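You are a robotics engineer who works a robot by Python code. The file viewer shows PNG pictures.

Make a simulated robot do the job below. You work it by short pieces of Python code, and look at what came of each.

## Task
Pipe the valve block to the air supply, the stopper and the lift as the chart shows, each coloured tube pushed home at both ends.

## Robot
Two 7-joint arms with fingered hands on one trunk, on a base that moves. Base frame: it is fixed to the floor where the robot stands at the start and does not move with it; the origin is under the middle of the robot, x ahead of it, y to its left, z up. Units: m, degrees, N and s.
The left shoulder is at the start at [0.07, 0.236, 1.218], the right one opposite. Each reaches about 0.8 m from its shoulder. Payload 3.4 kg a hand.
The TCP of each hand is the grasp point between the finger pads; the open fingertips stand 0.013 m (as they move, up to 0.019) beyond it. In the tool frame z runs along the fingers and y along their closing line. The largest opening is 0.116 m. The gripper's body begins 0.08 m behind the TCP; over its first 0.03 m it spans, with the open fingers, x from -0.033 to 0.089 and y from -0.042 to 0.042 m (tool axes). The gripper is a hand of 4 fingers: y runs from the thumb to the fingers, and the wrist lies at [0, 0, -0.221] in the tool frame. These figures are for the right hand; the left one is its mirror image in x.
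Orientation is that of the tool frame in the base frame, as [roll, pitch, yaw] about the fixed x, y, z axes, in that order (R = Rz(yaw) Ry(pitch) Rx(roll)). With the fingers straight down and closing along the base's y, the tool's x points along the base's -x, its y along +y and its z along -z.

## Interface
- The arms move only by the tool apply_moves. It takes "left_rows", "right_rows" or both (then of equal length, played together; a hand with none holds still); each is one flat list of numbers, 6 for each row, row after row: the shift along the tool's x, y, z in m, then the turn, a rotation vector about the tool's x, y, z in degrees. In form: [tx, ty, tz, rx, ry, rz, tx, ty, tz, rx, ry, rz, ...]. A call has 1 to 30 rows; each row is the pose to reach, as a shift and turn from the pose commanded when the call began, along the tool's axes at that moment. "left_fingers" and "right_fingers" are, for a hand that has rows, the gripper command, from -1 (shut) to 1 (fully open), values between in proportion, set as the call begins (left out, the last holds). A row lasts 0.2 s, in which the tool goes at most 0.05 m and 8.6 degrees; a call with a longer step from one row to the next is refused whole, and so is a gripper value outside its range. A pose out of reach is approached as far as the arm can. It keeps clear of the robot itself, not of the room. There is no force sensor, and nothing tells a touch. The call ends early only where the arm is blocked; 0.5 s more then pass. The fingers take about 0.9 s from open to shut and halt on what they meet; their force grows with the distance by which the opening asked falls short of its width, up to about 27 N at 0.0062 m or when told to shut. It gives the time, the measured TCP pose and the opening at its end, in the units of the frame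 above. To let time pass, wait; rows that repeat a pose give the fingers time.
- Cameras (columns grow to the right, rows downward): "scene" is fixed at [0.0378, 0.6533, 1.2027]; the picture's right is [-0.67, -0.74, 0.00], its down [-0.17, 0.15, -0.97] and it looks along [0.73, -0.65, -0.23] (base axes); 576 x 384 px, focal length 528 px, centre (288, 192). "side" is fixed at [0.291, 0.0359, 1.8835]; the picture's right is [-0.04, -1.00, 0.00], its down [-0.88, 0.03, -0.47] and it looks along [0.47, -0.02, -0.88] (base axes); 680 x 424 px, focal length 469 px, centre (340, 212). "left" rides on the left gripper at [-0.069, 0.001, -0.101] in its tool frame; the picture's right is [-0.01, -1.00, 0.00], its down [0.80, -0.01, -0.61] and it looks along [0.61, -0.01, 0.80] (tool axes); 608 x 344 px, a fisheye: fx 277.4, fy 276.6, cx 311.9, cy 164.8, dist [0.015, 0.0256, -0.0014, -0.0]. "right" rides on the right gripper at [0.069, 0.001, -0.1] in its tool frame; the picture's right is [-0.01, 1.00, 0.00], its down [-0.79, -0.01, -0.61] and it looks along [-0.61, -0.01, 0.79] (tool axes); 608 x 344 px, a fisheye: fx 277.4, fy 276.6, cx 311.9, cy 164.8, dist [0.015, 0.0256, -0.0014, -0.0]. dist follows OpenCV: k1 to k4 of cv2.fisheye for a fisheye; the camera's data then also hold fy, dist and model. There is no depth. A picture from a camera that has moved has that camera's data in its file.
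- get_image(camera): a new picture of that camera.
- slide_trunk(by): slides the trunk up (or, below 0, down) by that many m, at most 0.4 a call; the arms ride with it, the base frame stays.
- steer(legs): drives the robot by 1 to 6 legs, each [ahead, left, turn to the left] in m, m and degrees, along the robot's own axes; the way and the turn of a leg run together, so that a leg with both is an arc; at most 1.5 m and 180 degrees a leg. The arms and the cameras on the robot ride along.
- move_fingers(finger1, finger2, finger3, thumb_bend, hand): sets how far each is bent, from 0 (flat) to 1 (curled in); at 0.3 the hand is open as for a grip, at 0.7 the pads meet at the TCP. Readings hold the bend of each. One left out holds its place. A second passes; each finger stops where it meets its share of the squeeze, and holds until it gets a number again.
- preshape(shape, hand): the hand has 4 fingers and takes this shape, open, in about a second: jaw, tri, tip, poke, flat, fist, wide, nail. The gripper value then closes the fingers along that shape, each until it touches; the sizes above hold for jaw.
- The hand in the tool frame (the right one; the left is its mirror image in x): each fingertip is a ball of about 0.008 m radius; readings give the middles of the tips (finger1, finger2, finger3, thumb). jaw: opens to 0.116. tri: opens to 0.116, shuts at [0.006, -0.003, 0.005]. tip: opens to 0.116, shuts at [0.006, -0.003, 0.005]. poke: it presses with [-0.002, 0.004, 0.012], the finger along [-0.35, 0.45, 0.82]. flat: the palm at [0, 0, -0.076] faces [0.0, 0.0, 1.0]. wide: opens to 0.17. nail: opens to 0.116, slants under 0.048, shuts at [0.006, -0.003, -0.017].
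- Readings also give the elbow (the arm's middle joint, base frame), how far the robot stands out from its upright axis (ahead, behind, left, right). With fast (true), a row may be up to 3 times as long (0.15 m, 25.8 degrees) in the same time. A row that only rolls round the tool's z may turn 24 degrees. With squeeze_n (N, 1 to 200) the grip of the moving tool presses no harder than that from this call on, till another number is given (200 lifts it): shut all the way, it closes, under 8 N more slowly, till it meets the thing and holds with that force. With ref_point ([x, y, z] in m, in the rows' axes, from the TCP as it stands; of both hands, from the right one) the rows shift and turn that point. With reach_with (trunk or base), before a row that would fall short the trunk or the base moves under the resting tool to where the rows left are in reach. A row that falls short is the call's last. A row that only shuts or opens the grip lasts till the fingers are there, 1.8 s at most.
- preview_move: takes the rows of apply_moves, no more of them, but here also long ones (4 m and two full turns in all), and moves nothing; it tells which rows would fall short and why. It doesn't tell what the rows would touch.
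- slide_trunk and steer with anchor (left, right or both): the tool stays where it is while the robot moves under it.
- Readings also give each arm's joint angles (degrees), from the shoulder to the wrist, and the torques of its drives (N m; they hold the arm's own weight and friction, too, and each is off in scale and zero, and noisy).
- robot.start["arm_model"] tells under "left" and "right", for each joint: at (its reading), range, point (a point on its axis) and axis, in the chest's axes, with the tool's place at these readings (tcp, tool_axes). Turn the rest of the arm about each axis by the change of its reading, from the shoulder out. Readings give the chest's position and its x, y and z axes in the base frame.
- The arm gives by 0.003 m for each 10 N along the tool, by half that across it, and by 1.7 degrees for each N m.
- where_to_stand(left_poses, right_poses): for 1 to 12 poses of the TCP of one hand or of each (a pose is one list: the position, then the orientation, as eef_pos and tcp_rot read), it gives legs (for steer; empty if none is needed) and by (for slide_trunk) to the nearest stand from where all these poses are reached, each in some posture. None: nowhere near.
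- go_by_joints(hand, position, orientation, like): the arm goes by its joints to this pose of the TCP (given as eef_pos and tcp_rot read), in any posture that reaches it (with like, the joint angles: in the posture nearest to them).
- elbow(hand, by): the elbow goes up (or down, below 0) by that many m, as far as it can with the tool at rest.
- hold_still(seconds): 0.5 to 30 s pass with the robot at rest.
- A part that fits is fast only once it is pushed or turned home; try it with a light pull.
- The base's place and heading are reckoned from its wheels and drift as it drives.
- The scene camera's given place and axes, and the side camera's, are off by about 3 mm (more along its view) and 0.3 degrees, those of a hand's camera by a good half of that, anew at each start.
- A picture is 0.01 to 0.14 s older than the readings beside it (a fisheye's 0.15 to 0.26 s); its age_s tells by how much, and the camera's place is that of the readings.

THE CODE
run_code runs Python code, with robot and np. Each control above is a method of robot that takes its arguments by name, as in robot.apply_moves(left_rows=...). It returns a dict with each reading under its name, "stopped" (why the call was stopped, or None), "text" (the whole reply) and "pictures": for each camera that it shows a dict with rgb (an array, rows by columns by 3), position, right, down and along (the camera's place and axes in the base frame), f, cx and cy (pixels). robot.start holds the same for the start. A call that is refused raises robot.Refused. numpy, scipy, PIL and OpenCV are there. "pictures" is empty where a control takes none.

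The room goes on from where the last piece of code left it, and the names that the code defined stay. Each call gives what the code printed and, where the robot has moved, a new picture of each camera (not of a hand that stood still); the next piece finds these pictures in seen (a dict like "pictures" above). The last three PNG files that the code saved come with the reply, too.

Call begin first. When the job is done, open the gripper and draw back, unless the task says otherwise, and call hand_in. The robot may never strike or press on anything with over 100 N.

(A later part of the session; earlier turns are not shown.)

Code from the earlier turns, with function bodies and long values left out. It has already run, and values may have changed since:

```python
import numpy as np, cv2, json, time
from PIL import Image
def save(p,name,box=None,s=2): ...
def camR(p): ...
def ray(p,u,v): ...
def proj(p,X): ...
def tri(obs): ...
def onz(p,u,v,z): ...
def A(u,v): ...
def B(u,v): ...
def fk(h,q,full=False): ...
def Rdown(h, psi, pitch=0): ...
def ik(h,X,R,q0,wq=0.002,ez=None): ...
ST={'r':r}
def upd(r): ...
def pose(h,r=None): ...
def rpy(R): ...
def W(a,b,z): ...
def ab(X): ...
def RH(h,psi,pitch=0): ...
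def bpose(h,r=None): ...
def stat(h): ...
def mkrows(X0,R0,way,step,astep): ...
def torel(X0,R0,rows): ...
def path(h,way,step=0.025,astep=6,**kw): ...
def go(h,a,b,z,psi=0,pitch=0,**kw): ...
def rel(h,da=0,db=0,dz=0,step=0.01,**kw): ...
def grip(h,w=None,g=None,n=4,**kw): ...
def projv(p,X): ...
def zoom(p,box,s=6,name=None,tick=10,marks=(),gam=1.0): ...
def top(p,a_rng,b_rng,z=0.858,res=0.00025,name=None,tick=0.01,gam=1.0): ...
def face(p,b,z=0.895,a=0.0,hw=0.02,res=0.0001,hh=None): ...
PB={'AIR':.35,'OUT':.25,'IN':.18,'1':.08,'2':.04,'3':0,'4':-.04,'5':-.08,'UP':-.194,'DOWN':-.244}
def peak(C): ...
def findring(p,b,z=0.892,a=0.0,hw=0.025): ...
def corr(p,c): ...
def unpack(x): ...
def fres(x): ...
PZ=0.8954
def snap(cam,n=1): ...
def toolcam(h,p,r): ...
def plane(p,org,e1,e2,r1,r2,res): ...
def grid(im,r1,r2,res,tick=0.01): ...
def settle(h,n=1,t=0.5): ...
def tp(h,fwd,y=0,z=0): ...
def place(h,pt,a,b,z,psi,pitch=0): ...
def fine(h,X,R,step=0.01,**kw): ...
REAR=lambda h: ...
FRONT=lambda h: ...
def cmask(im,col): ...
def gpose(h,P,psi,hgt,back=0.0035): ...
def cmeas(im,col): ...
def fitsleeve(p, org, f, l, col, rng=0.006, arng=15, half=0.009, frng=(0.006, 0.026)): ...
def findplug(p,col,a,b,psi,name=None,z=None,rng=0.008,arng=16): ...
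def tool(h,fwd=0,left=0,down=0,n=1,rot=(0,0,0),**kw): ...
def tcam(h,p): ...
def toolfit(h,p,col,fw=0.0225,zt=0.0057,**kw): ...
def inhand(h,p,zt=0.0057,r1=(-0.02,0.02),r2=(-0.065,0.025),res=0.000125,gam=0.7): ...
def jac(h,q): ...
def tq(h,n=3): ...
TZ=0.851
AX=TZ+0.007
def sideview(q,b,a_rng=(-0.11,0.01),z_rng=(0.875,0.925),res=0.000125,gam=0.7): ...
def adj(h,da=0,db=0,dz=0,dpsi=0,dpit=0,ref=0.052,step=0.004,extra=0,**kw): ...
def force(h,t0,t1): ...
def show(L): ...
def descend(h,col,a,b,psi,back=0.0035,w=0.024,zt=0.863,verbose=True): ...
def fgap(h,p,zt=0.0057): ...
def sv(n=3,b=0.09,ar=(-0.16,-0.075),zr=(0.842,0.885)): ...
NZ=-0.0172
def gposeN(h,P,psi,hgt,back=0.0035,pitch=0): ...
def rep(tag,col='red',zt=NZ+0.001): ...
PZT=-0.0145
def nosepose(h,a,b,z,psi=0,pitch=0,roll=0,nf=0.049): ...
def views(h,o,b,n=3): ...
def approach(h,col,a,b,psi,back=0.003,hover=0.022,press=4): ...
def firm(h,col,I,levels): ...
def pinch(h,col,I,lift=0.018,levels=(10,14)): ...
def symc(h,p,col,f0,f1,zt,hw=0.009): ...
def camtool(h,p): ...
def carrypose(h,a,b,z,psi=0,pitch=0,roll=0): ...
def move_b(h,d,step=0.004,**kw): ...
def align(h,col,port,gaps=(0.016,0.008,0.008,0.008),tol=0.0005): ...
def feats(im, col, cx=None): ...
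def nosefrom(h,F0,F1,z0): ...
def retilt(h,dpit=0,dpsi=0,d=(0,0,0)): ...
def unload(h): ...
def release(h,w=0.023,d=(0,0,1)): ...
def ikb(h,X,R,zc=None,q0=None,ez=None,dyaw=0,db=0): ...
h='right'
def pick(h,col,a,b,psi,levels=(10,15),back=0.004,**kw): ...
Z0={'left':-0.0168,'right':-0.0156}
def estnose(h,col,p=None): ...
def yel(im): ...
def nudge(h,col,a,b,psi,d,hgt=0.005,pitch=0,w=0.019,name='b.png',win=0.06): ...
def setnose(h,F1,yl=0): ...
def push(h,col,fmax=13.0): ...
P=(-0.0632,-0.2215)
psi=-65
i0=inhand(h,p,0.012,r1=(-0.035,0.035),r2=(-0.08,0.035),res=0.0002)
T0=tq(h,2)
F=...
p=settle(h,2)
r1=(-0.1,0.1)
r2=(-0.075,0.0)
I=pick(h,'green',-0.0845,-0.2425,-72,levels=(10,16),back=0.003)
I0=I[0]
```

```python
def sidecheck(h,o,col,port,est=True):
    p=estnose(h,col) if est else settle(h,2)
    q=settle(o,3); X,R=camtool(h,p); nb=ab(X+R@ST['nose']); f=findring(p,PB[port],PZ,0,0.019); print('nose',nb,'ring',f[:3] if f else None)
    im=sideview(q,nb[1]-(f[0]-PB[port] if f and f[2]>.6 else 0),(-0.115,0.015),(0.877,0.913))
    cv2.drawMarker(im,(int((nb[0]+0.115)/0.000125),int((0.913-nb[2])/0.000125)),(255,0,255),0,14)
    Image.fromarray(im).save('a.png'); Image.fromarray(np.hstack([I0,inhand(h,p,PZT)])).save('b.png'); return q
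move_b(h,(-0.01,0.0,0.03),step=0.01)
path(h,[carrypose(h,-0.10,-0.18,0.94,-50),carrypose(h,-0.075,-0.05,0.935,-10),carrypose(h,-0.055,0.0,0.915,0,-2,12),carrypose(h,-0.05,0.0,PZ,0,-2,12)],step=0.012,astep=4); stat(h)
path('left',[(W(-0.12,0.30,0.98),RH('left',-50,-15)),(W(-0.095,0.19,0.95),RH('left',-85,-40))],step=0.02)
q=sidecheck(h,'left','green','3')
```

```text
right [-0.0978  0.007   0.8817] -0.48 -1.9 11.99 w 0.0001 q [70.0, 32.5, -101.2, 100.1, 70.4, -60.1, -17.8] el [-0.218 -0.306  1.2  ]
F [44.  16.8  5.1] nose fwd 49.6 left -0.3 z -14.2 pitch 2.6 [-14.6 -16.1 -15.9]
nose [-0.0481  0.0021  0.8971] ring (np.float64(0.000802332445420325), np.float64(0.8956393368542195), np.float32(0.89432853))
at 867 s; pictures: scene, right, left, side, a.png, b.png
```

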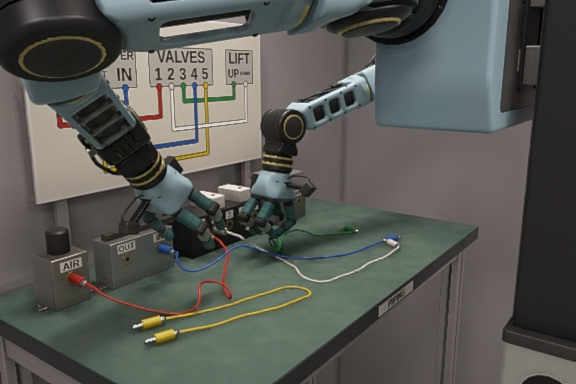

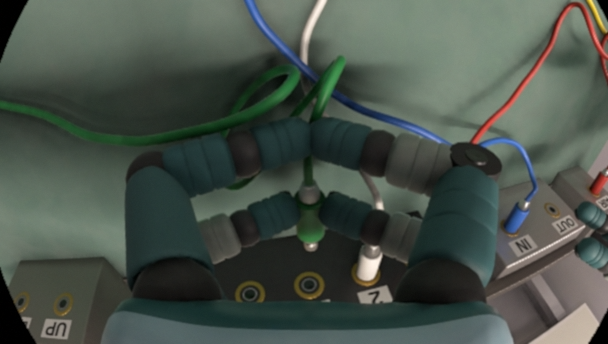

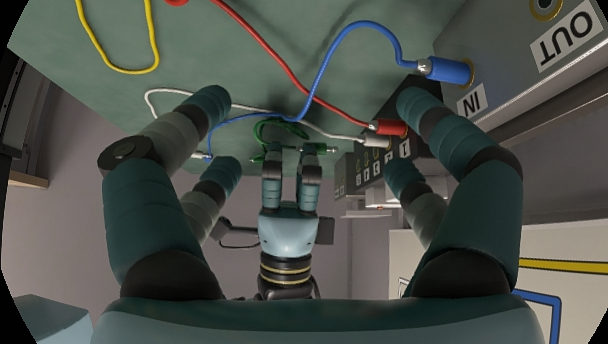

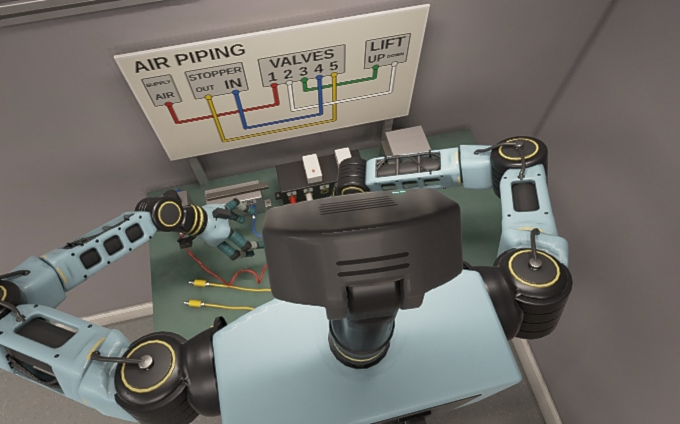

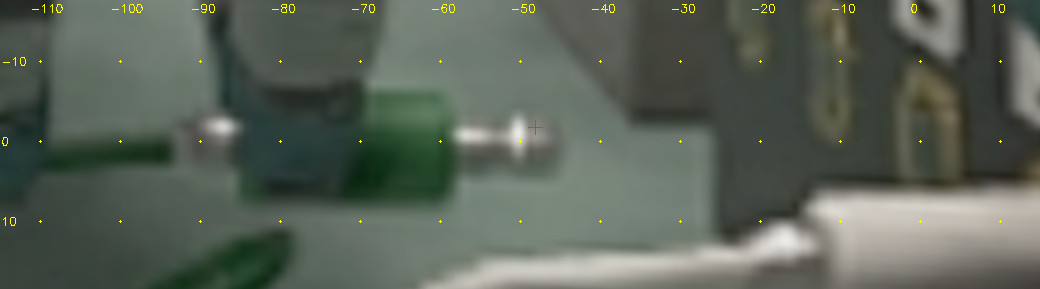

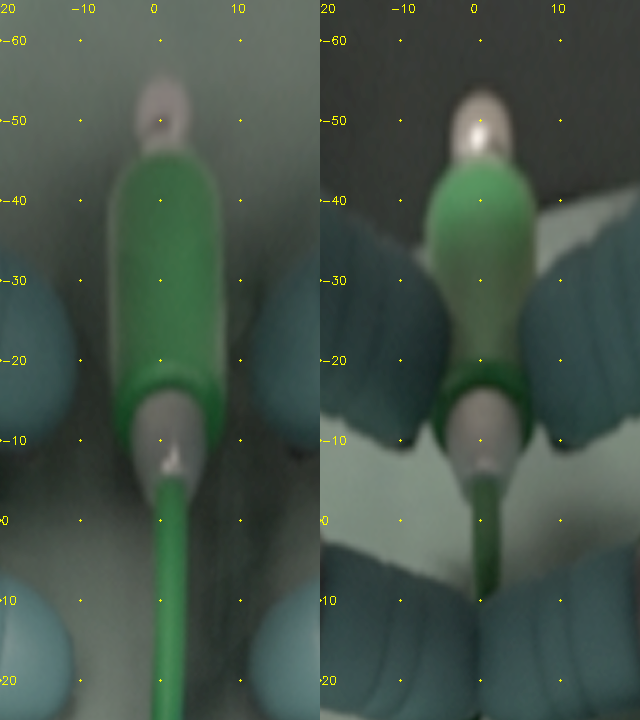

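```python
Z0['right']=-0.0143
estnose(h,'green'); retilt(h,-0.5,0.3,(0.025,-0.001,0))
ok=align(h,'green','3',gaps=(0.014,0.010,0.010,0.010))
Image.fromarray(sideview(snap('left',3),0.0,(-0.07,0.015),(0.88,0.91))).save('b.png')
if ok: push(h,'green')
```

```text
F [43.9 16.6  5. ] nose fwd 51.3 left 0.3 z -12.8 pitch 2.5 [-13.2 -14.7 -14.4]
nose [-0.021  -0.0007  0.8923] yl -0.5 w 6.3 ring 0.0001 0.8943 q0.88 err [0.8 2. ]
nose [-0.0151  0.0008  0.895 ] yl -0.3 w 6.1 ring 0.0006 0.8942 q0.86 err [-0.2 -0.8]
nose [-0.0095  0.0008  0.8957] yl -0.5 w 6.4 ring 0.0004 0.8957 q0.83 err [-0.4  0. ]
cmd 2.0 depth 0.9 [-0.  -0.   0.3]
cmd 5.0 depth 3.5 [2.2 0.8 0.6]
cmd 8.0 depth 7.6 [2.1 0.3 0.5]
cmd 11.0 depth 8.5 [4.3 0.8 0.3]
cmd 14.0 depth 10.4 [7.5 0.9 0.6]
cmd 17.0 depth 14.1 [6.6 0.7 0.4]
cmd 19.0 depth 15.7 [7.7 0.7 0. ]
cmd 21.0 depth 16.1 [10.7  1.   1.2]
at 908 s; pictures: scene, right, side, b.png, a.png
```

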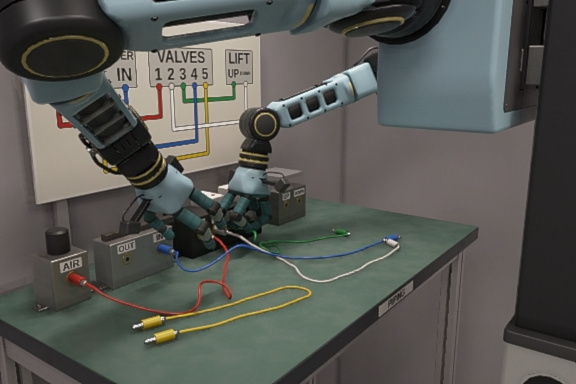

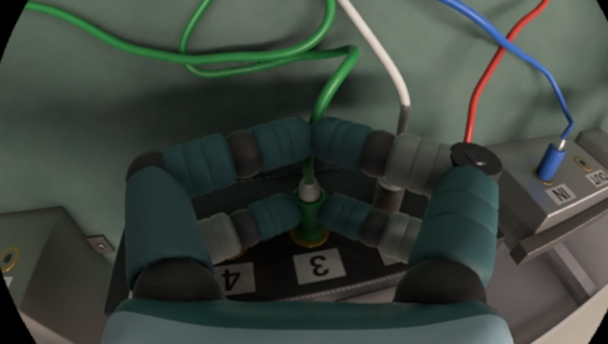

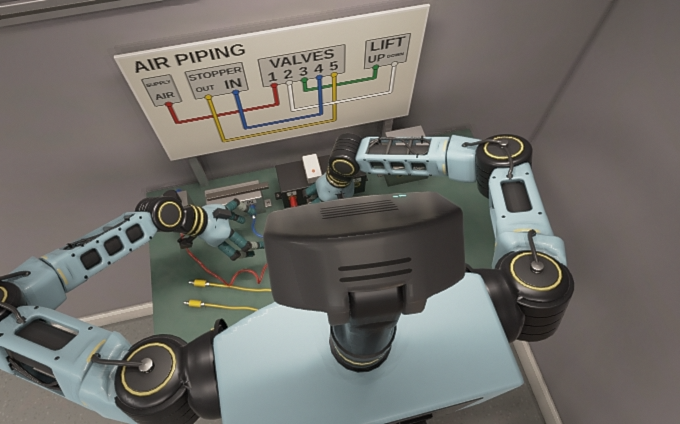

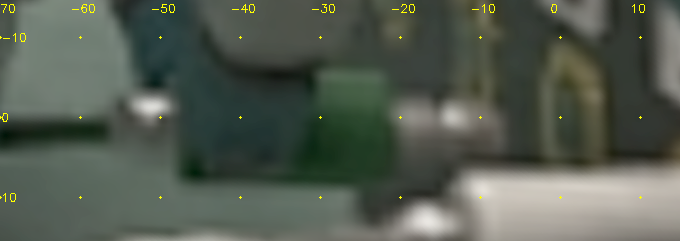

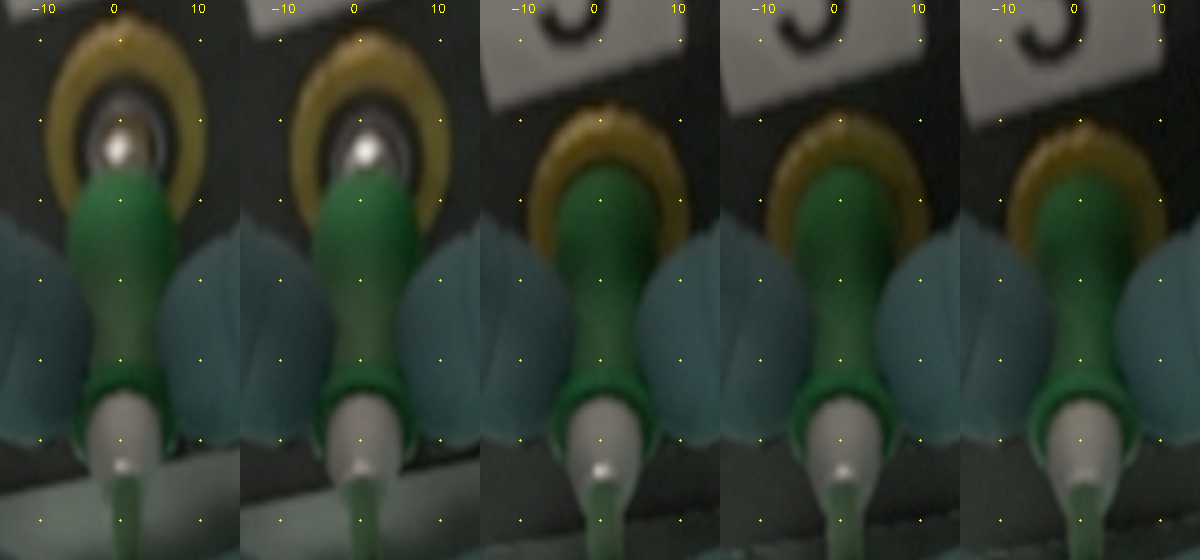

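```python
release(h,0.021,(0,-0.15,0.99))
Image.fromarray(sideview(snap('left',3),0.0,(-0.07,0.015),(0.875,0.91))).save('a.png')
path('left',[(W(-0.12,0.30,0.98),RH('left',-50,-15)),(W(-0.15,0.36,0.99),RH('left',0,0))],step=0.02)
path(h,[(W(-0.10,-0.05,0.97),RH(h,0)),(W(-0.21,-0.14,0.99),RH(h,0,10))]); grip(h,w=0.116); p=settle(h,3); stat(h)
top(p,(-0.33,0.0),(-0.33,0.1),AX,0.0004,'b.png',0.02)
```

```text
unloaded [ 1.8  0.6 -0.8]
right [-0.2104 -0.1398  0.9936] 0.02 9.9 -0.2 w 0.1159 q [82.1, 62.6, -99.0, 132.2, 85.6, -84.2, -20.3] el [-0.3   -0.411  1.269]
at 924 s; pictures: scene, right, left, side, a.png, b.png
```

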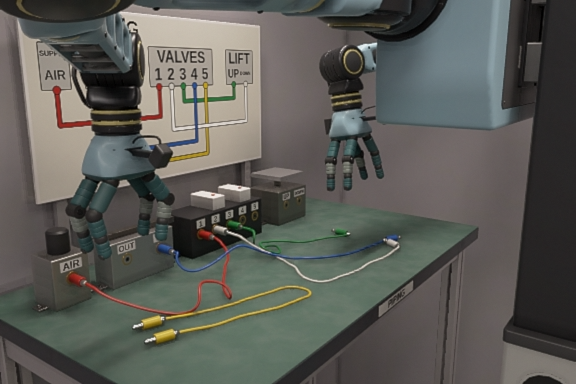

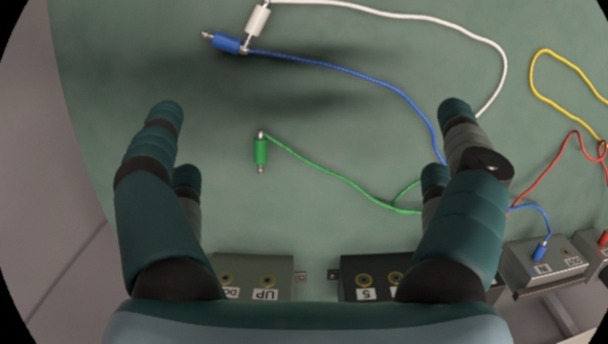

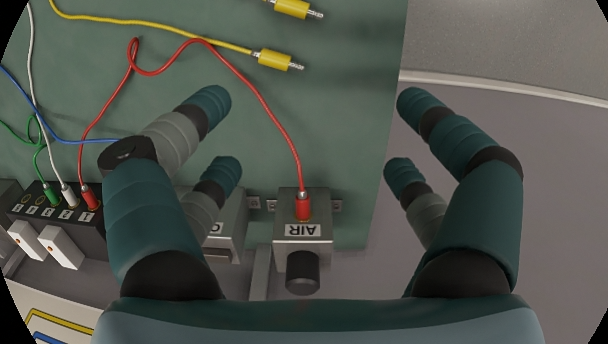

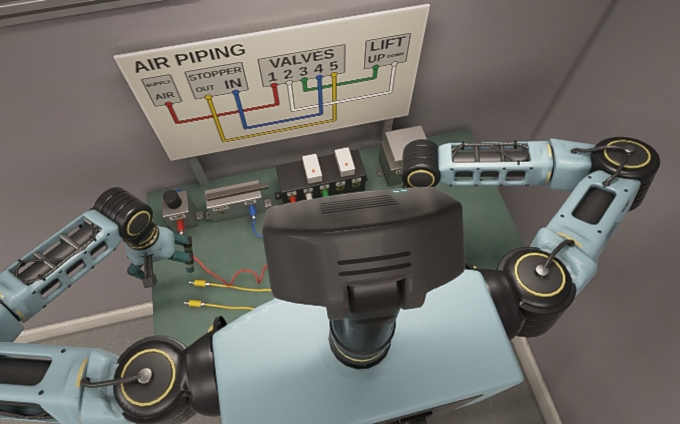

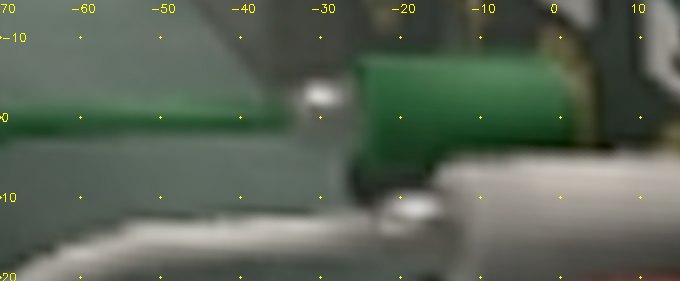

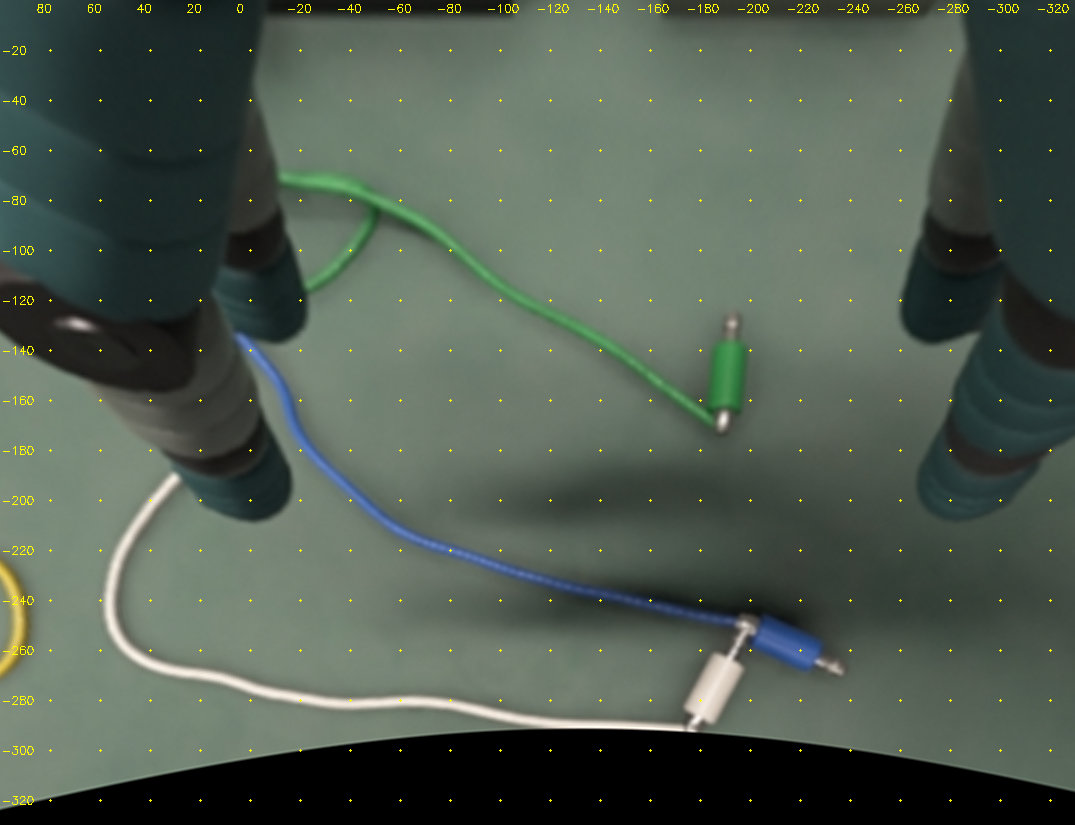

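```python
def reposition(h,col,a,b,psi,way,back=-0.006,pitch=0,w=0.021,win=0.07):
    grip(h,w=w)
    path(h,[gposeN(h,(a,b),psi,0.06,back,pitch),gposeN(h,(a,b),psi,0.024,back,pitch)],step=0.02); p=settle(h,2); o=findplug(p,col,a,b,psi); print(o); v=ST['fp']
    fine(h,*gposeN(h,o[0],o[1],0.006,back,pitch),step=0.006); T0=tq(h,2); move_b(h,(0,0,-0.003))
    for i in range(7):
        F=force(h,T0,tq(h,2))
        if F[2]<-2: break
        move_b(h,(0,0,-0.001))
    p=settle(h,2); X,R=ST['est',h]; hg=ab(X+R@tp(h,0.019,0,NZ))[2]-TZ-0.008; print('down',F,round(hg,4)); i0=inhand(h,p,PZT,res=0.0002)
    grip(h,g=-1,n=4,squeeze_n=5); move_b(h,(0,0,0.008)); i1=inhand(h,settle(h),PZT,res=0.0002)
    path(h,[gposeN(h,(x[0],x[1]),x[2],0.012,back,pitch) for x in way]+[gposeN(h,way[-1][:2],way[-1][2],hg+0.002,back,pitch)],step=0.008,astep=4); i2=inhand(h,settle(h),PZT,res=0.0002)
    grip(h,w=w+0.002); move_b(h,(0,0,0.03),step=0.008)
    a2,b2,ps=way[-1]; path(h,[gposeN(h,(a2,b2),ps,0.05,0.0,0)]); grip(h,w=0.05); p=settle(h,2)
    Image.fromarray(np.hstack([v,i0,i1,i2])).save('a.png'); top(p,(a2-win,a2+win),(b2-win,b2+win+0.02),AX,0.0003,'b.png',0.02); return p
p=reposition(h,'green',-0.151,-0.191,-3,[(-0.145,-0.205,-50),(-0.139,-0.222,-100)])
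```

```text
(array([-0.1532, -0.1912,  0.858 ]), -5.49, np.float64(0.0128))
down [ 1.  -0.3 -3.1] -0.0004
at 957 s; pictures: scene, right, side, a.png, b.png
```

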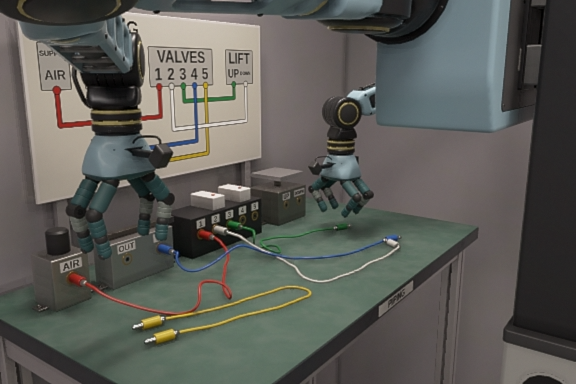

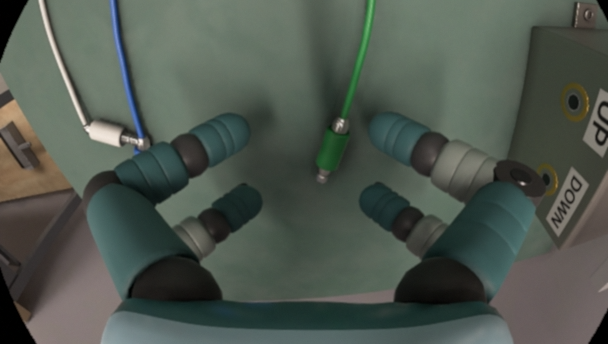

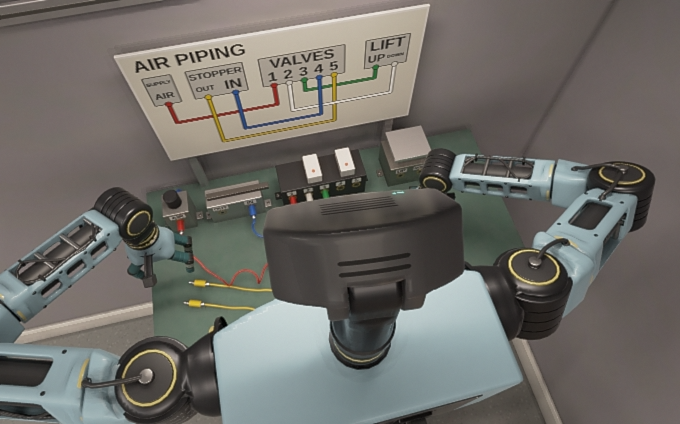

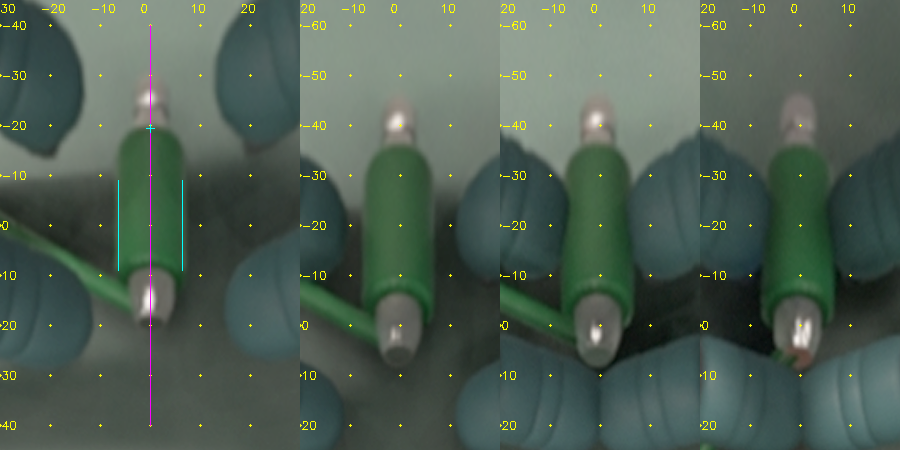

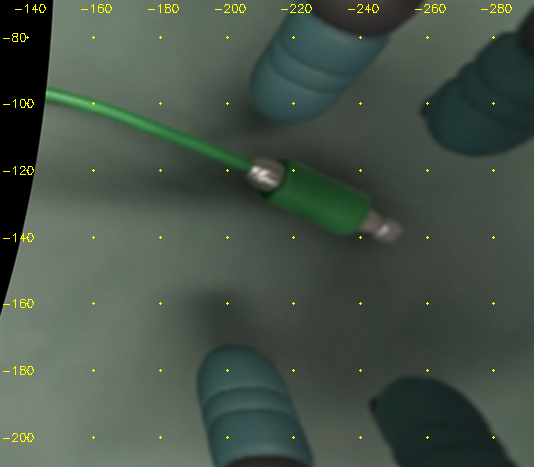

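```python
Z0['right']=-0.0145
grip(h,w=0.022)
I=pick(h,'green',-0.1285,-0.2275,-115,levels=(10,16),back=0.0035); I0=I[0]
move_b(h,(0,0,0.02),step=0.01)
path(h,[carrypose(h,-0.12,-0.24,0.91,-70),carrypose(h,-0.06,-0.2,0.91,-15),carrypose(h,-0.03,PB['UP'],PZ,0,-2.5)],step=0.010,astep=4); stat(h)
p=estnose(h,'green'); Image.fromarray(np.hstack([I0,inhand(h,p,PZT)])).save('b.png')
```

```text
hover (array([-0.1271, -0.2248,  0.858 ]), -115.0, np.float64(0.0124))
low (array([-0.1272, -0.2252,  0.858 ]), -115.0, np.float64(0.0124)) [-0.0248  0.0001 -0.0115] 0.8462
down [-0.6 -0.8 -4.9] [34.41, 0.5, 0.0, 12.6] [-0.1188 -0.2058  0.8416]
F0 [43.8 14.8  3.6]
lift 35.06 [-7.1, 7.6]
firm 10 36.02 [-5.3, 7.6] [-0.0182, -0.0184, -0.0177, -0.0182]
firm 16 35.32 [-5.9, 6.7] [-0.0182, -0.0175, -0.0177, -0.0182]
F [43.9 15.4  3.8] nose fwd 49.5 left -0.9 z -14.6 pitch 0.3 [-14.6 -15.1 -14.6]
right [-0.0788 -0.1926  0.8804] -0.28 -2.3 0.1 w 0.0025 q [73.4, 55.9, -103.3, 103.5, 71.4, -64.8, -36.8] el [-0.279 -0.394  1.231]
F [43.5 15.1  4.3] nose fwd 49.5 left -0.4 z -14.0 pitch 1.5 [-14.3 -14.9 -15.2]
at 982 s; pictures: scene, right, side, a.png, b.png
```

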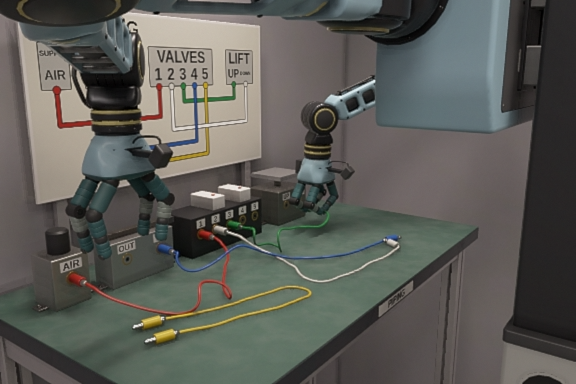

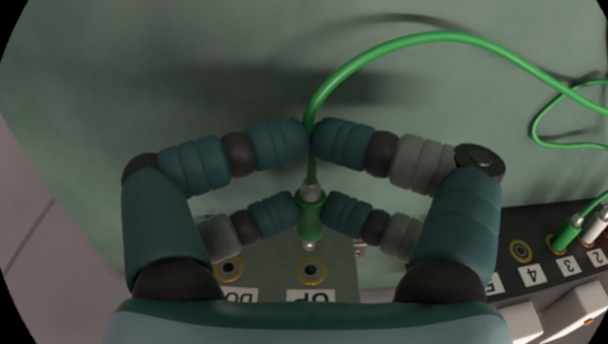

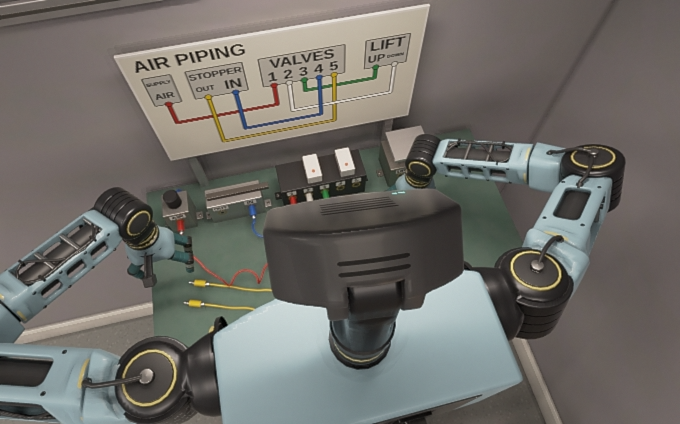

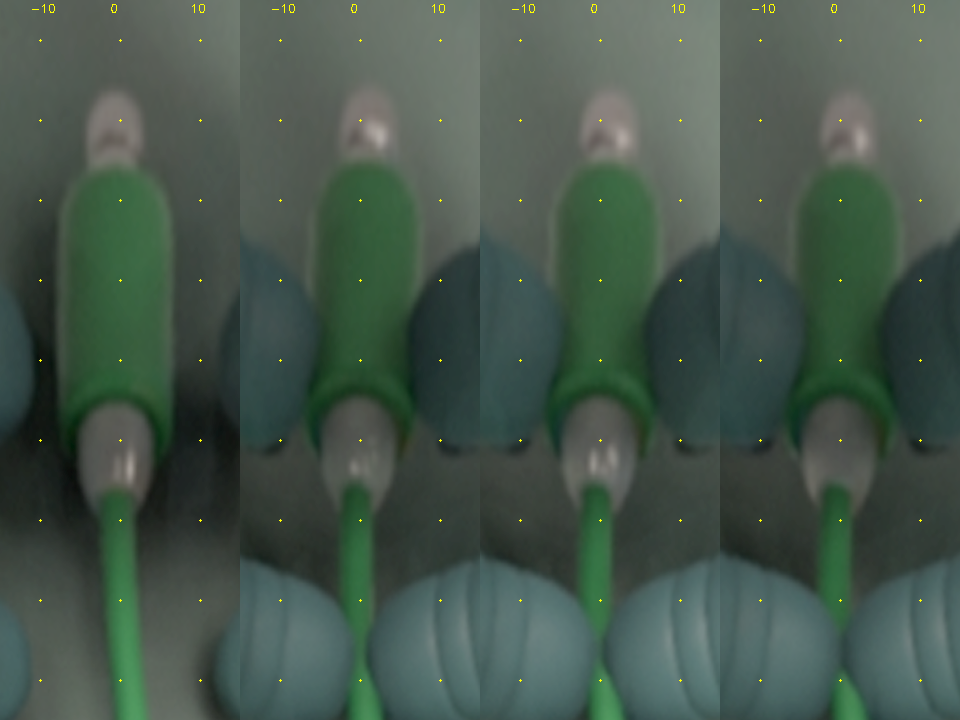

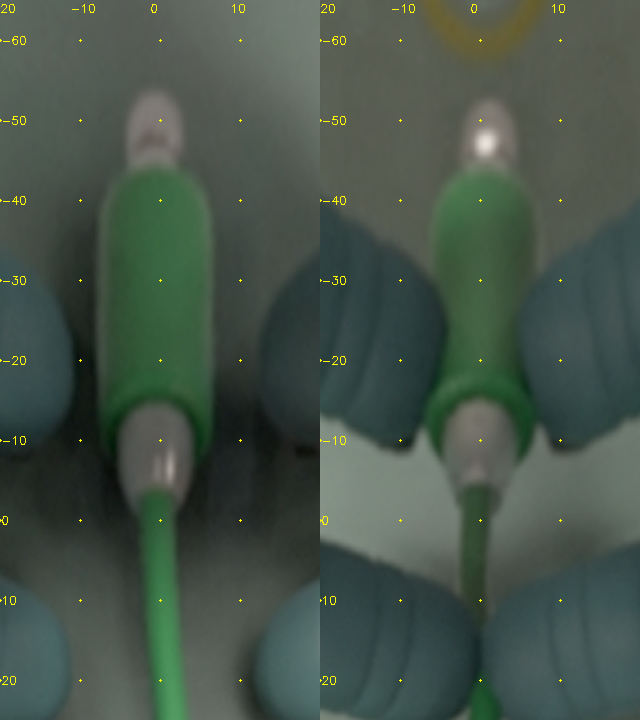

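```python
retilt(h,0.3,2.0,(0.008,0,0))
ok=align(h,'green','UP',gaps=(0.014,0.010,0.010,0.010))
if ok: move_b(h,(0,0.0003,0)); push(h,'green')
```

```text
nose [-0.02   -0.1935  0.8975] yl -0.4 w 6.1 ring -0.1937 0.8959 q0.87 err [-0.3 -1.6]
nose [-0.014  -0.1928  0.8962] yl -0.6 w 6.1 ring -0.1928 0.8958 q0.84 err [-0.  -0.4]
nose [-0.0118 -0.1933  0.8959] yl -0.7 w 6.0 ring -0.1927 0.8956 q0.84 err [ 0.6 -0.2]
nose [-0.0087 -0.1929  0.8938] yl -0.6 w 6.1 ring -0.1932 0.8948 q0.82 err [-0.3  1. ]
cmd 2.0 depth 1.2 [ 0.2 -0.   0.4]
cmd 5.0 depth 3.9 [2.2 0.  0.3]
cmd 8.0 depth 7.4 [2.5 0.3 0.8]
cmd 11.0 depth 8.7 [5.7 0.6 0.5]
cmd 14.0 depth 10.1 [9.  0.4 0.5]
cmd 17.0 depth 13.8 [7.5 0.9 0.3]
cmd 19.0 depth 14.3 [11.2  0.6  0.8]
at 1009 s; pictures: scene, right, side, a.png
```

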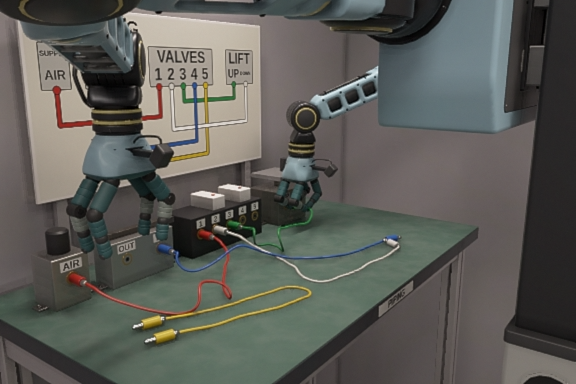

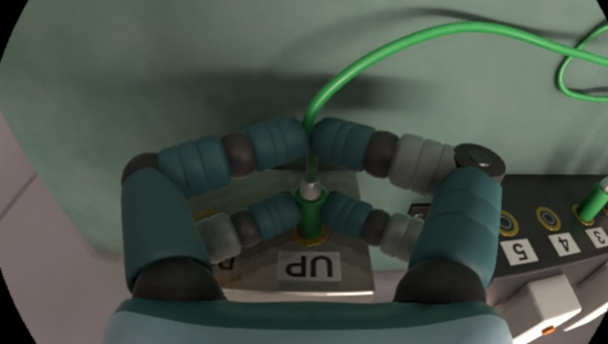

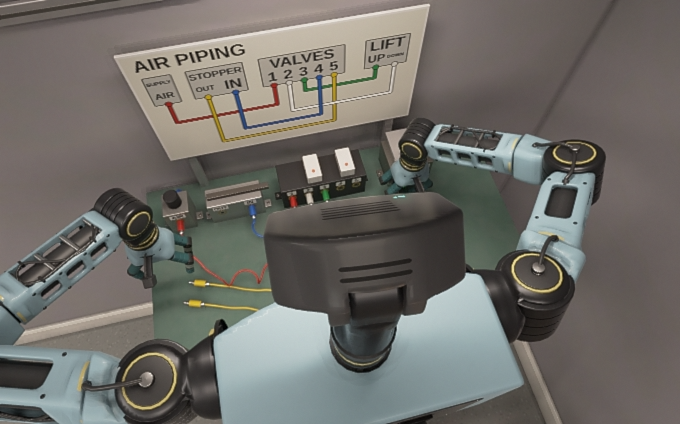

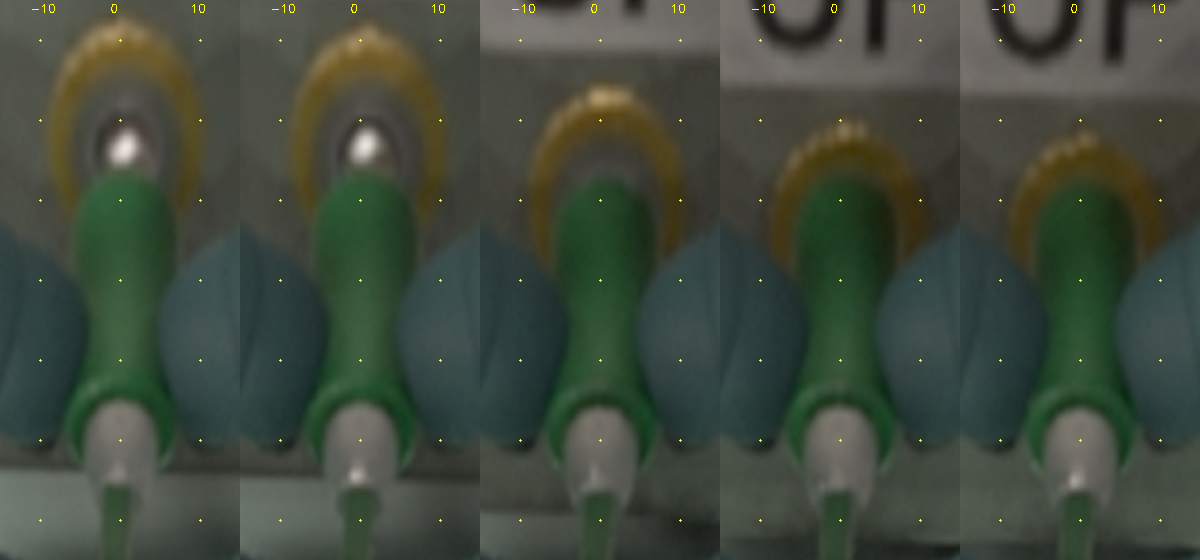

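```python
release(h,0.023); p=settle(h,2); Image.fromarray(zoom(p,(260,130,370,240),4)).save('c.png')
path(h,[(W(-0.15,-0.2,0.95),RH(h,-50)),(W(-0.24,-0.2,0.93),RH(h,-110,10))]); grip(h,w=0.05); p=settle(h,2); stat(h)
top(p,(-0.32,-0.2),(-0.27,-0.13),AX,0.00025,'b.png',0.01)
```

```text
unloaded [ 1.8 -0.9  0.5]
right [-0.2386 -0.2001  0.9292] -109.78 10.2 -0.0 w 0.0496 q [62.6, 90.0, -99.5, 141.2, 62.4, -58.0, 75.8] el [-0.425 -0.459  1.276]
at 1022 s; pictures: scene, right, side, c.png, b.png
```

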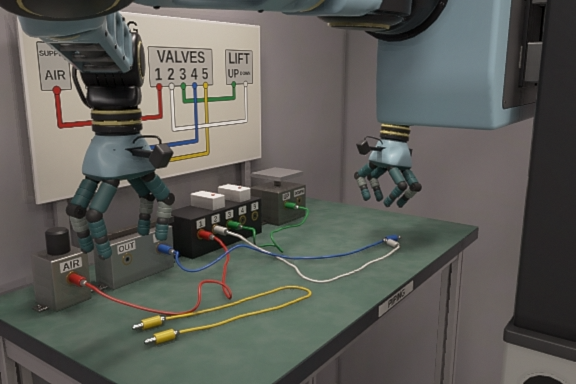

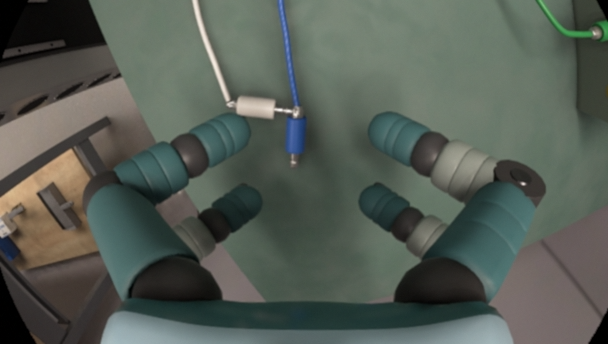

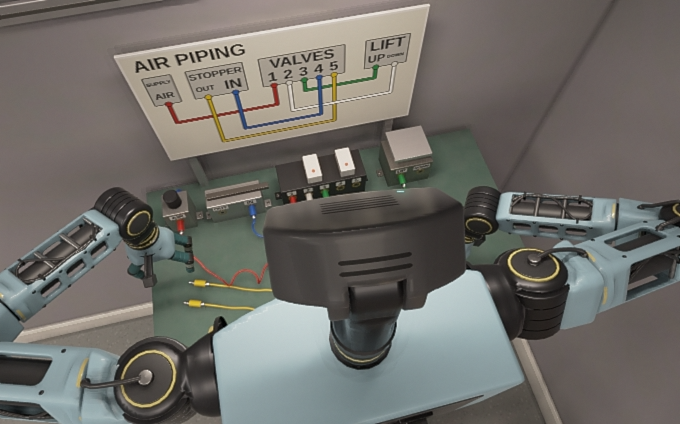

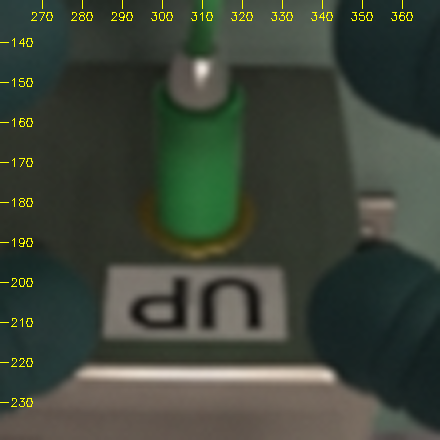

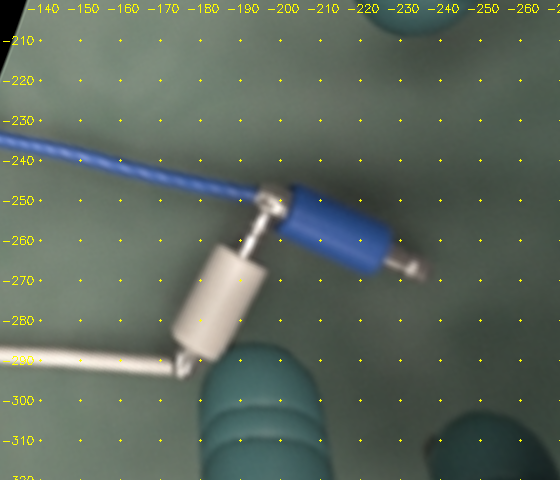

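```python
p=reposition(h,'blue',-0.2575,-0.2135,-115,[(-0.235,-0.218,-108),(-0.2,-0.215,-95)],back=-0.005,pitch=24)
```

```text
(array([-0.2555, -0.2128,  0.858 ]), -114.05, np.float64(0.0136))
down [ 1.6  0.8 -2.4] 0.0005
at 1046 s; pictures: scene, right, side, a.png, b.png
```

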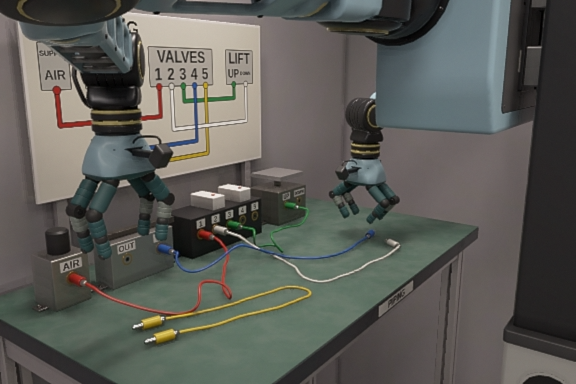

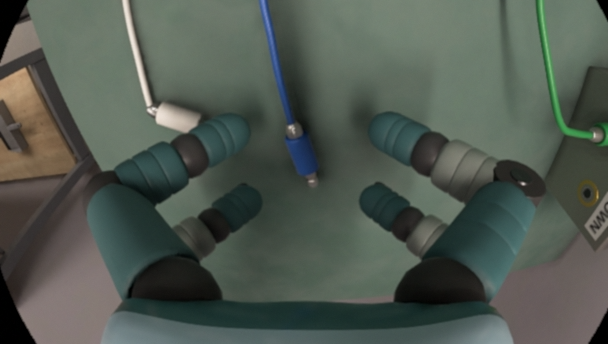

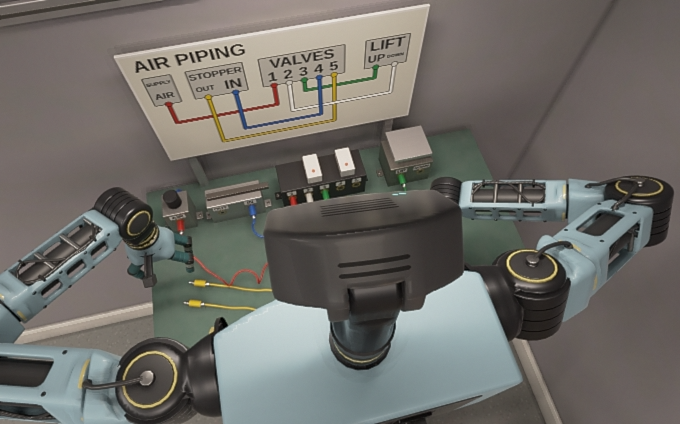

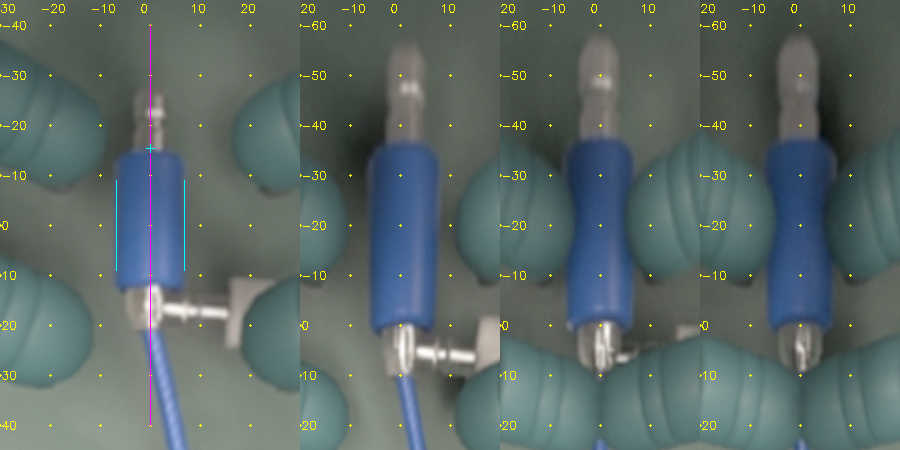

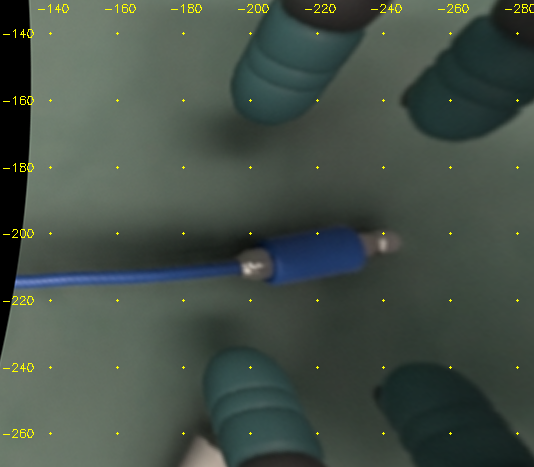

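```python
grip(h,w=0.022)
I=pick(h,'blue',-0.2062,-0.219,-80,levels=(10,16),back=0.0035); I0=I[0]; Image.open('a.png').save('c.png')
move_b(h,(0,0,0.03),step=0.01)
path(h,[carrypose(h,-0.15,-0.19,0.94,-55),carrypose(h,-0.06,-0.06,0.94,-5),carrypose(h,-0.04,-0.04,0.915,0,-2.5,12),carrypose(h,-0.035,-0.04,PZ+0.001,0,-2.5,12)],step=0.010,astep=4); stat(h)
p=estnose(h,'blue'); Image.fromarray(np.hstack([I0,inhand(h,p,PZT)])).save('b.png')
```

```text
hover (array([-0.2069, -0.2151,  0.858 ]), -79.63, np.float64(0.0133))
low (array([-0.2052, -0.2149,  0.858 ]), -78.97, np.float64(0.0128)) [-0.0233  0.0009 -0.0113] 0.8469
down [ 0.5  0.1 -5.3] [36.16, -0.79, 0.74, 13.74] [-0.209  -0.1938  0.8418]
F0 [45.5 16.   4.8]
lift 35.8 [-7.4, 0.0]
firm 10 36.62 [-7.6, 0.1] [-0.018, -0.0181, -0.0183, -0.0178]
firm 16 37.12 [-8.2, 9.7] [-0.018, -0.0192, -0.0182, -0.0178]
F [46.2 16.5  5.2] nose fwd 51.1 left -0.2 z -15.0 pitch 0.0 [-15.  -15.  -15.1]
right [-0.0852 -0.0366  0.8784] -0.48 -2.7 11.79 w 0.0022 q [68.0, 39.3, -98.5, 101.1, 70.4, -60.0, -24.1] el [-0.236 -0.331  1.2  ]
F [45.2 16.6  5.4] nose fwd 51.1 left 0.4 z -14.0 pitch 1.6 [-14.3 -15.1 -15.2]
at 1071 s; pictures: scene, right, side, a.png, c.png, b.png
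```

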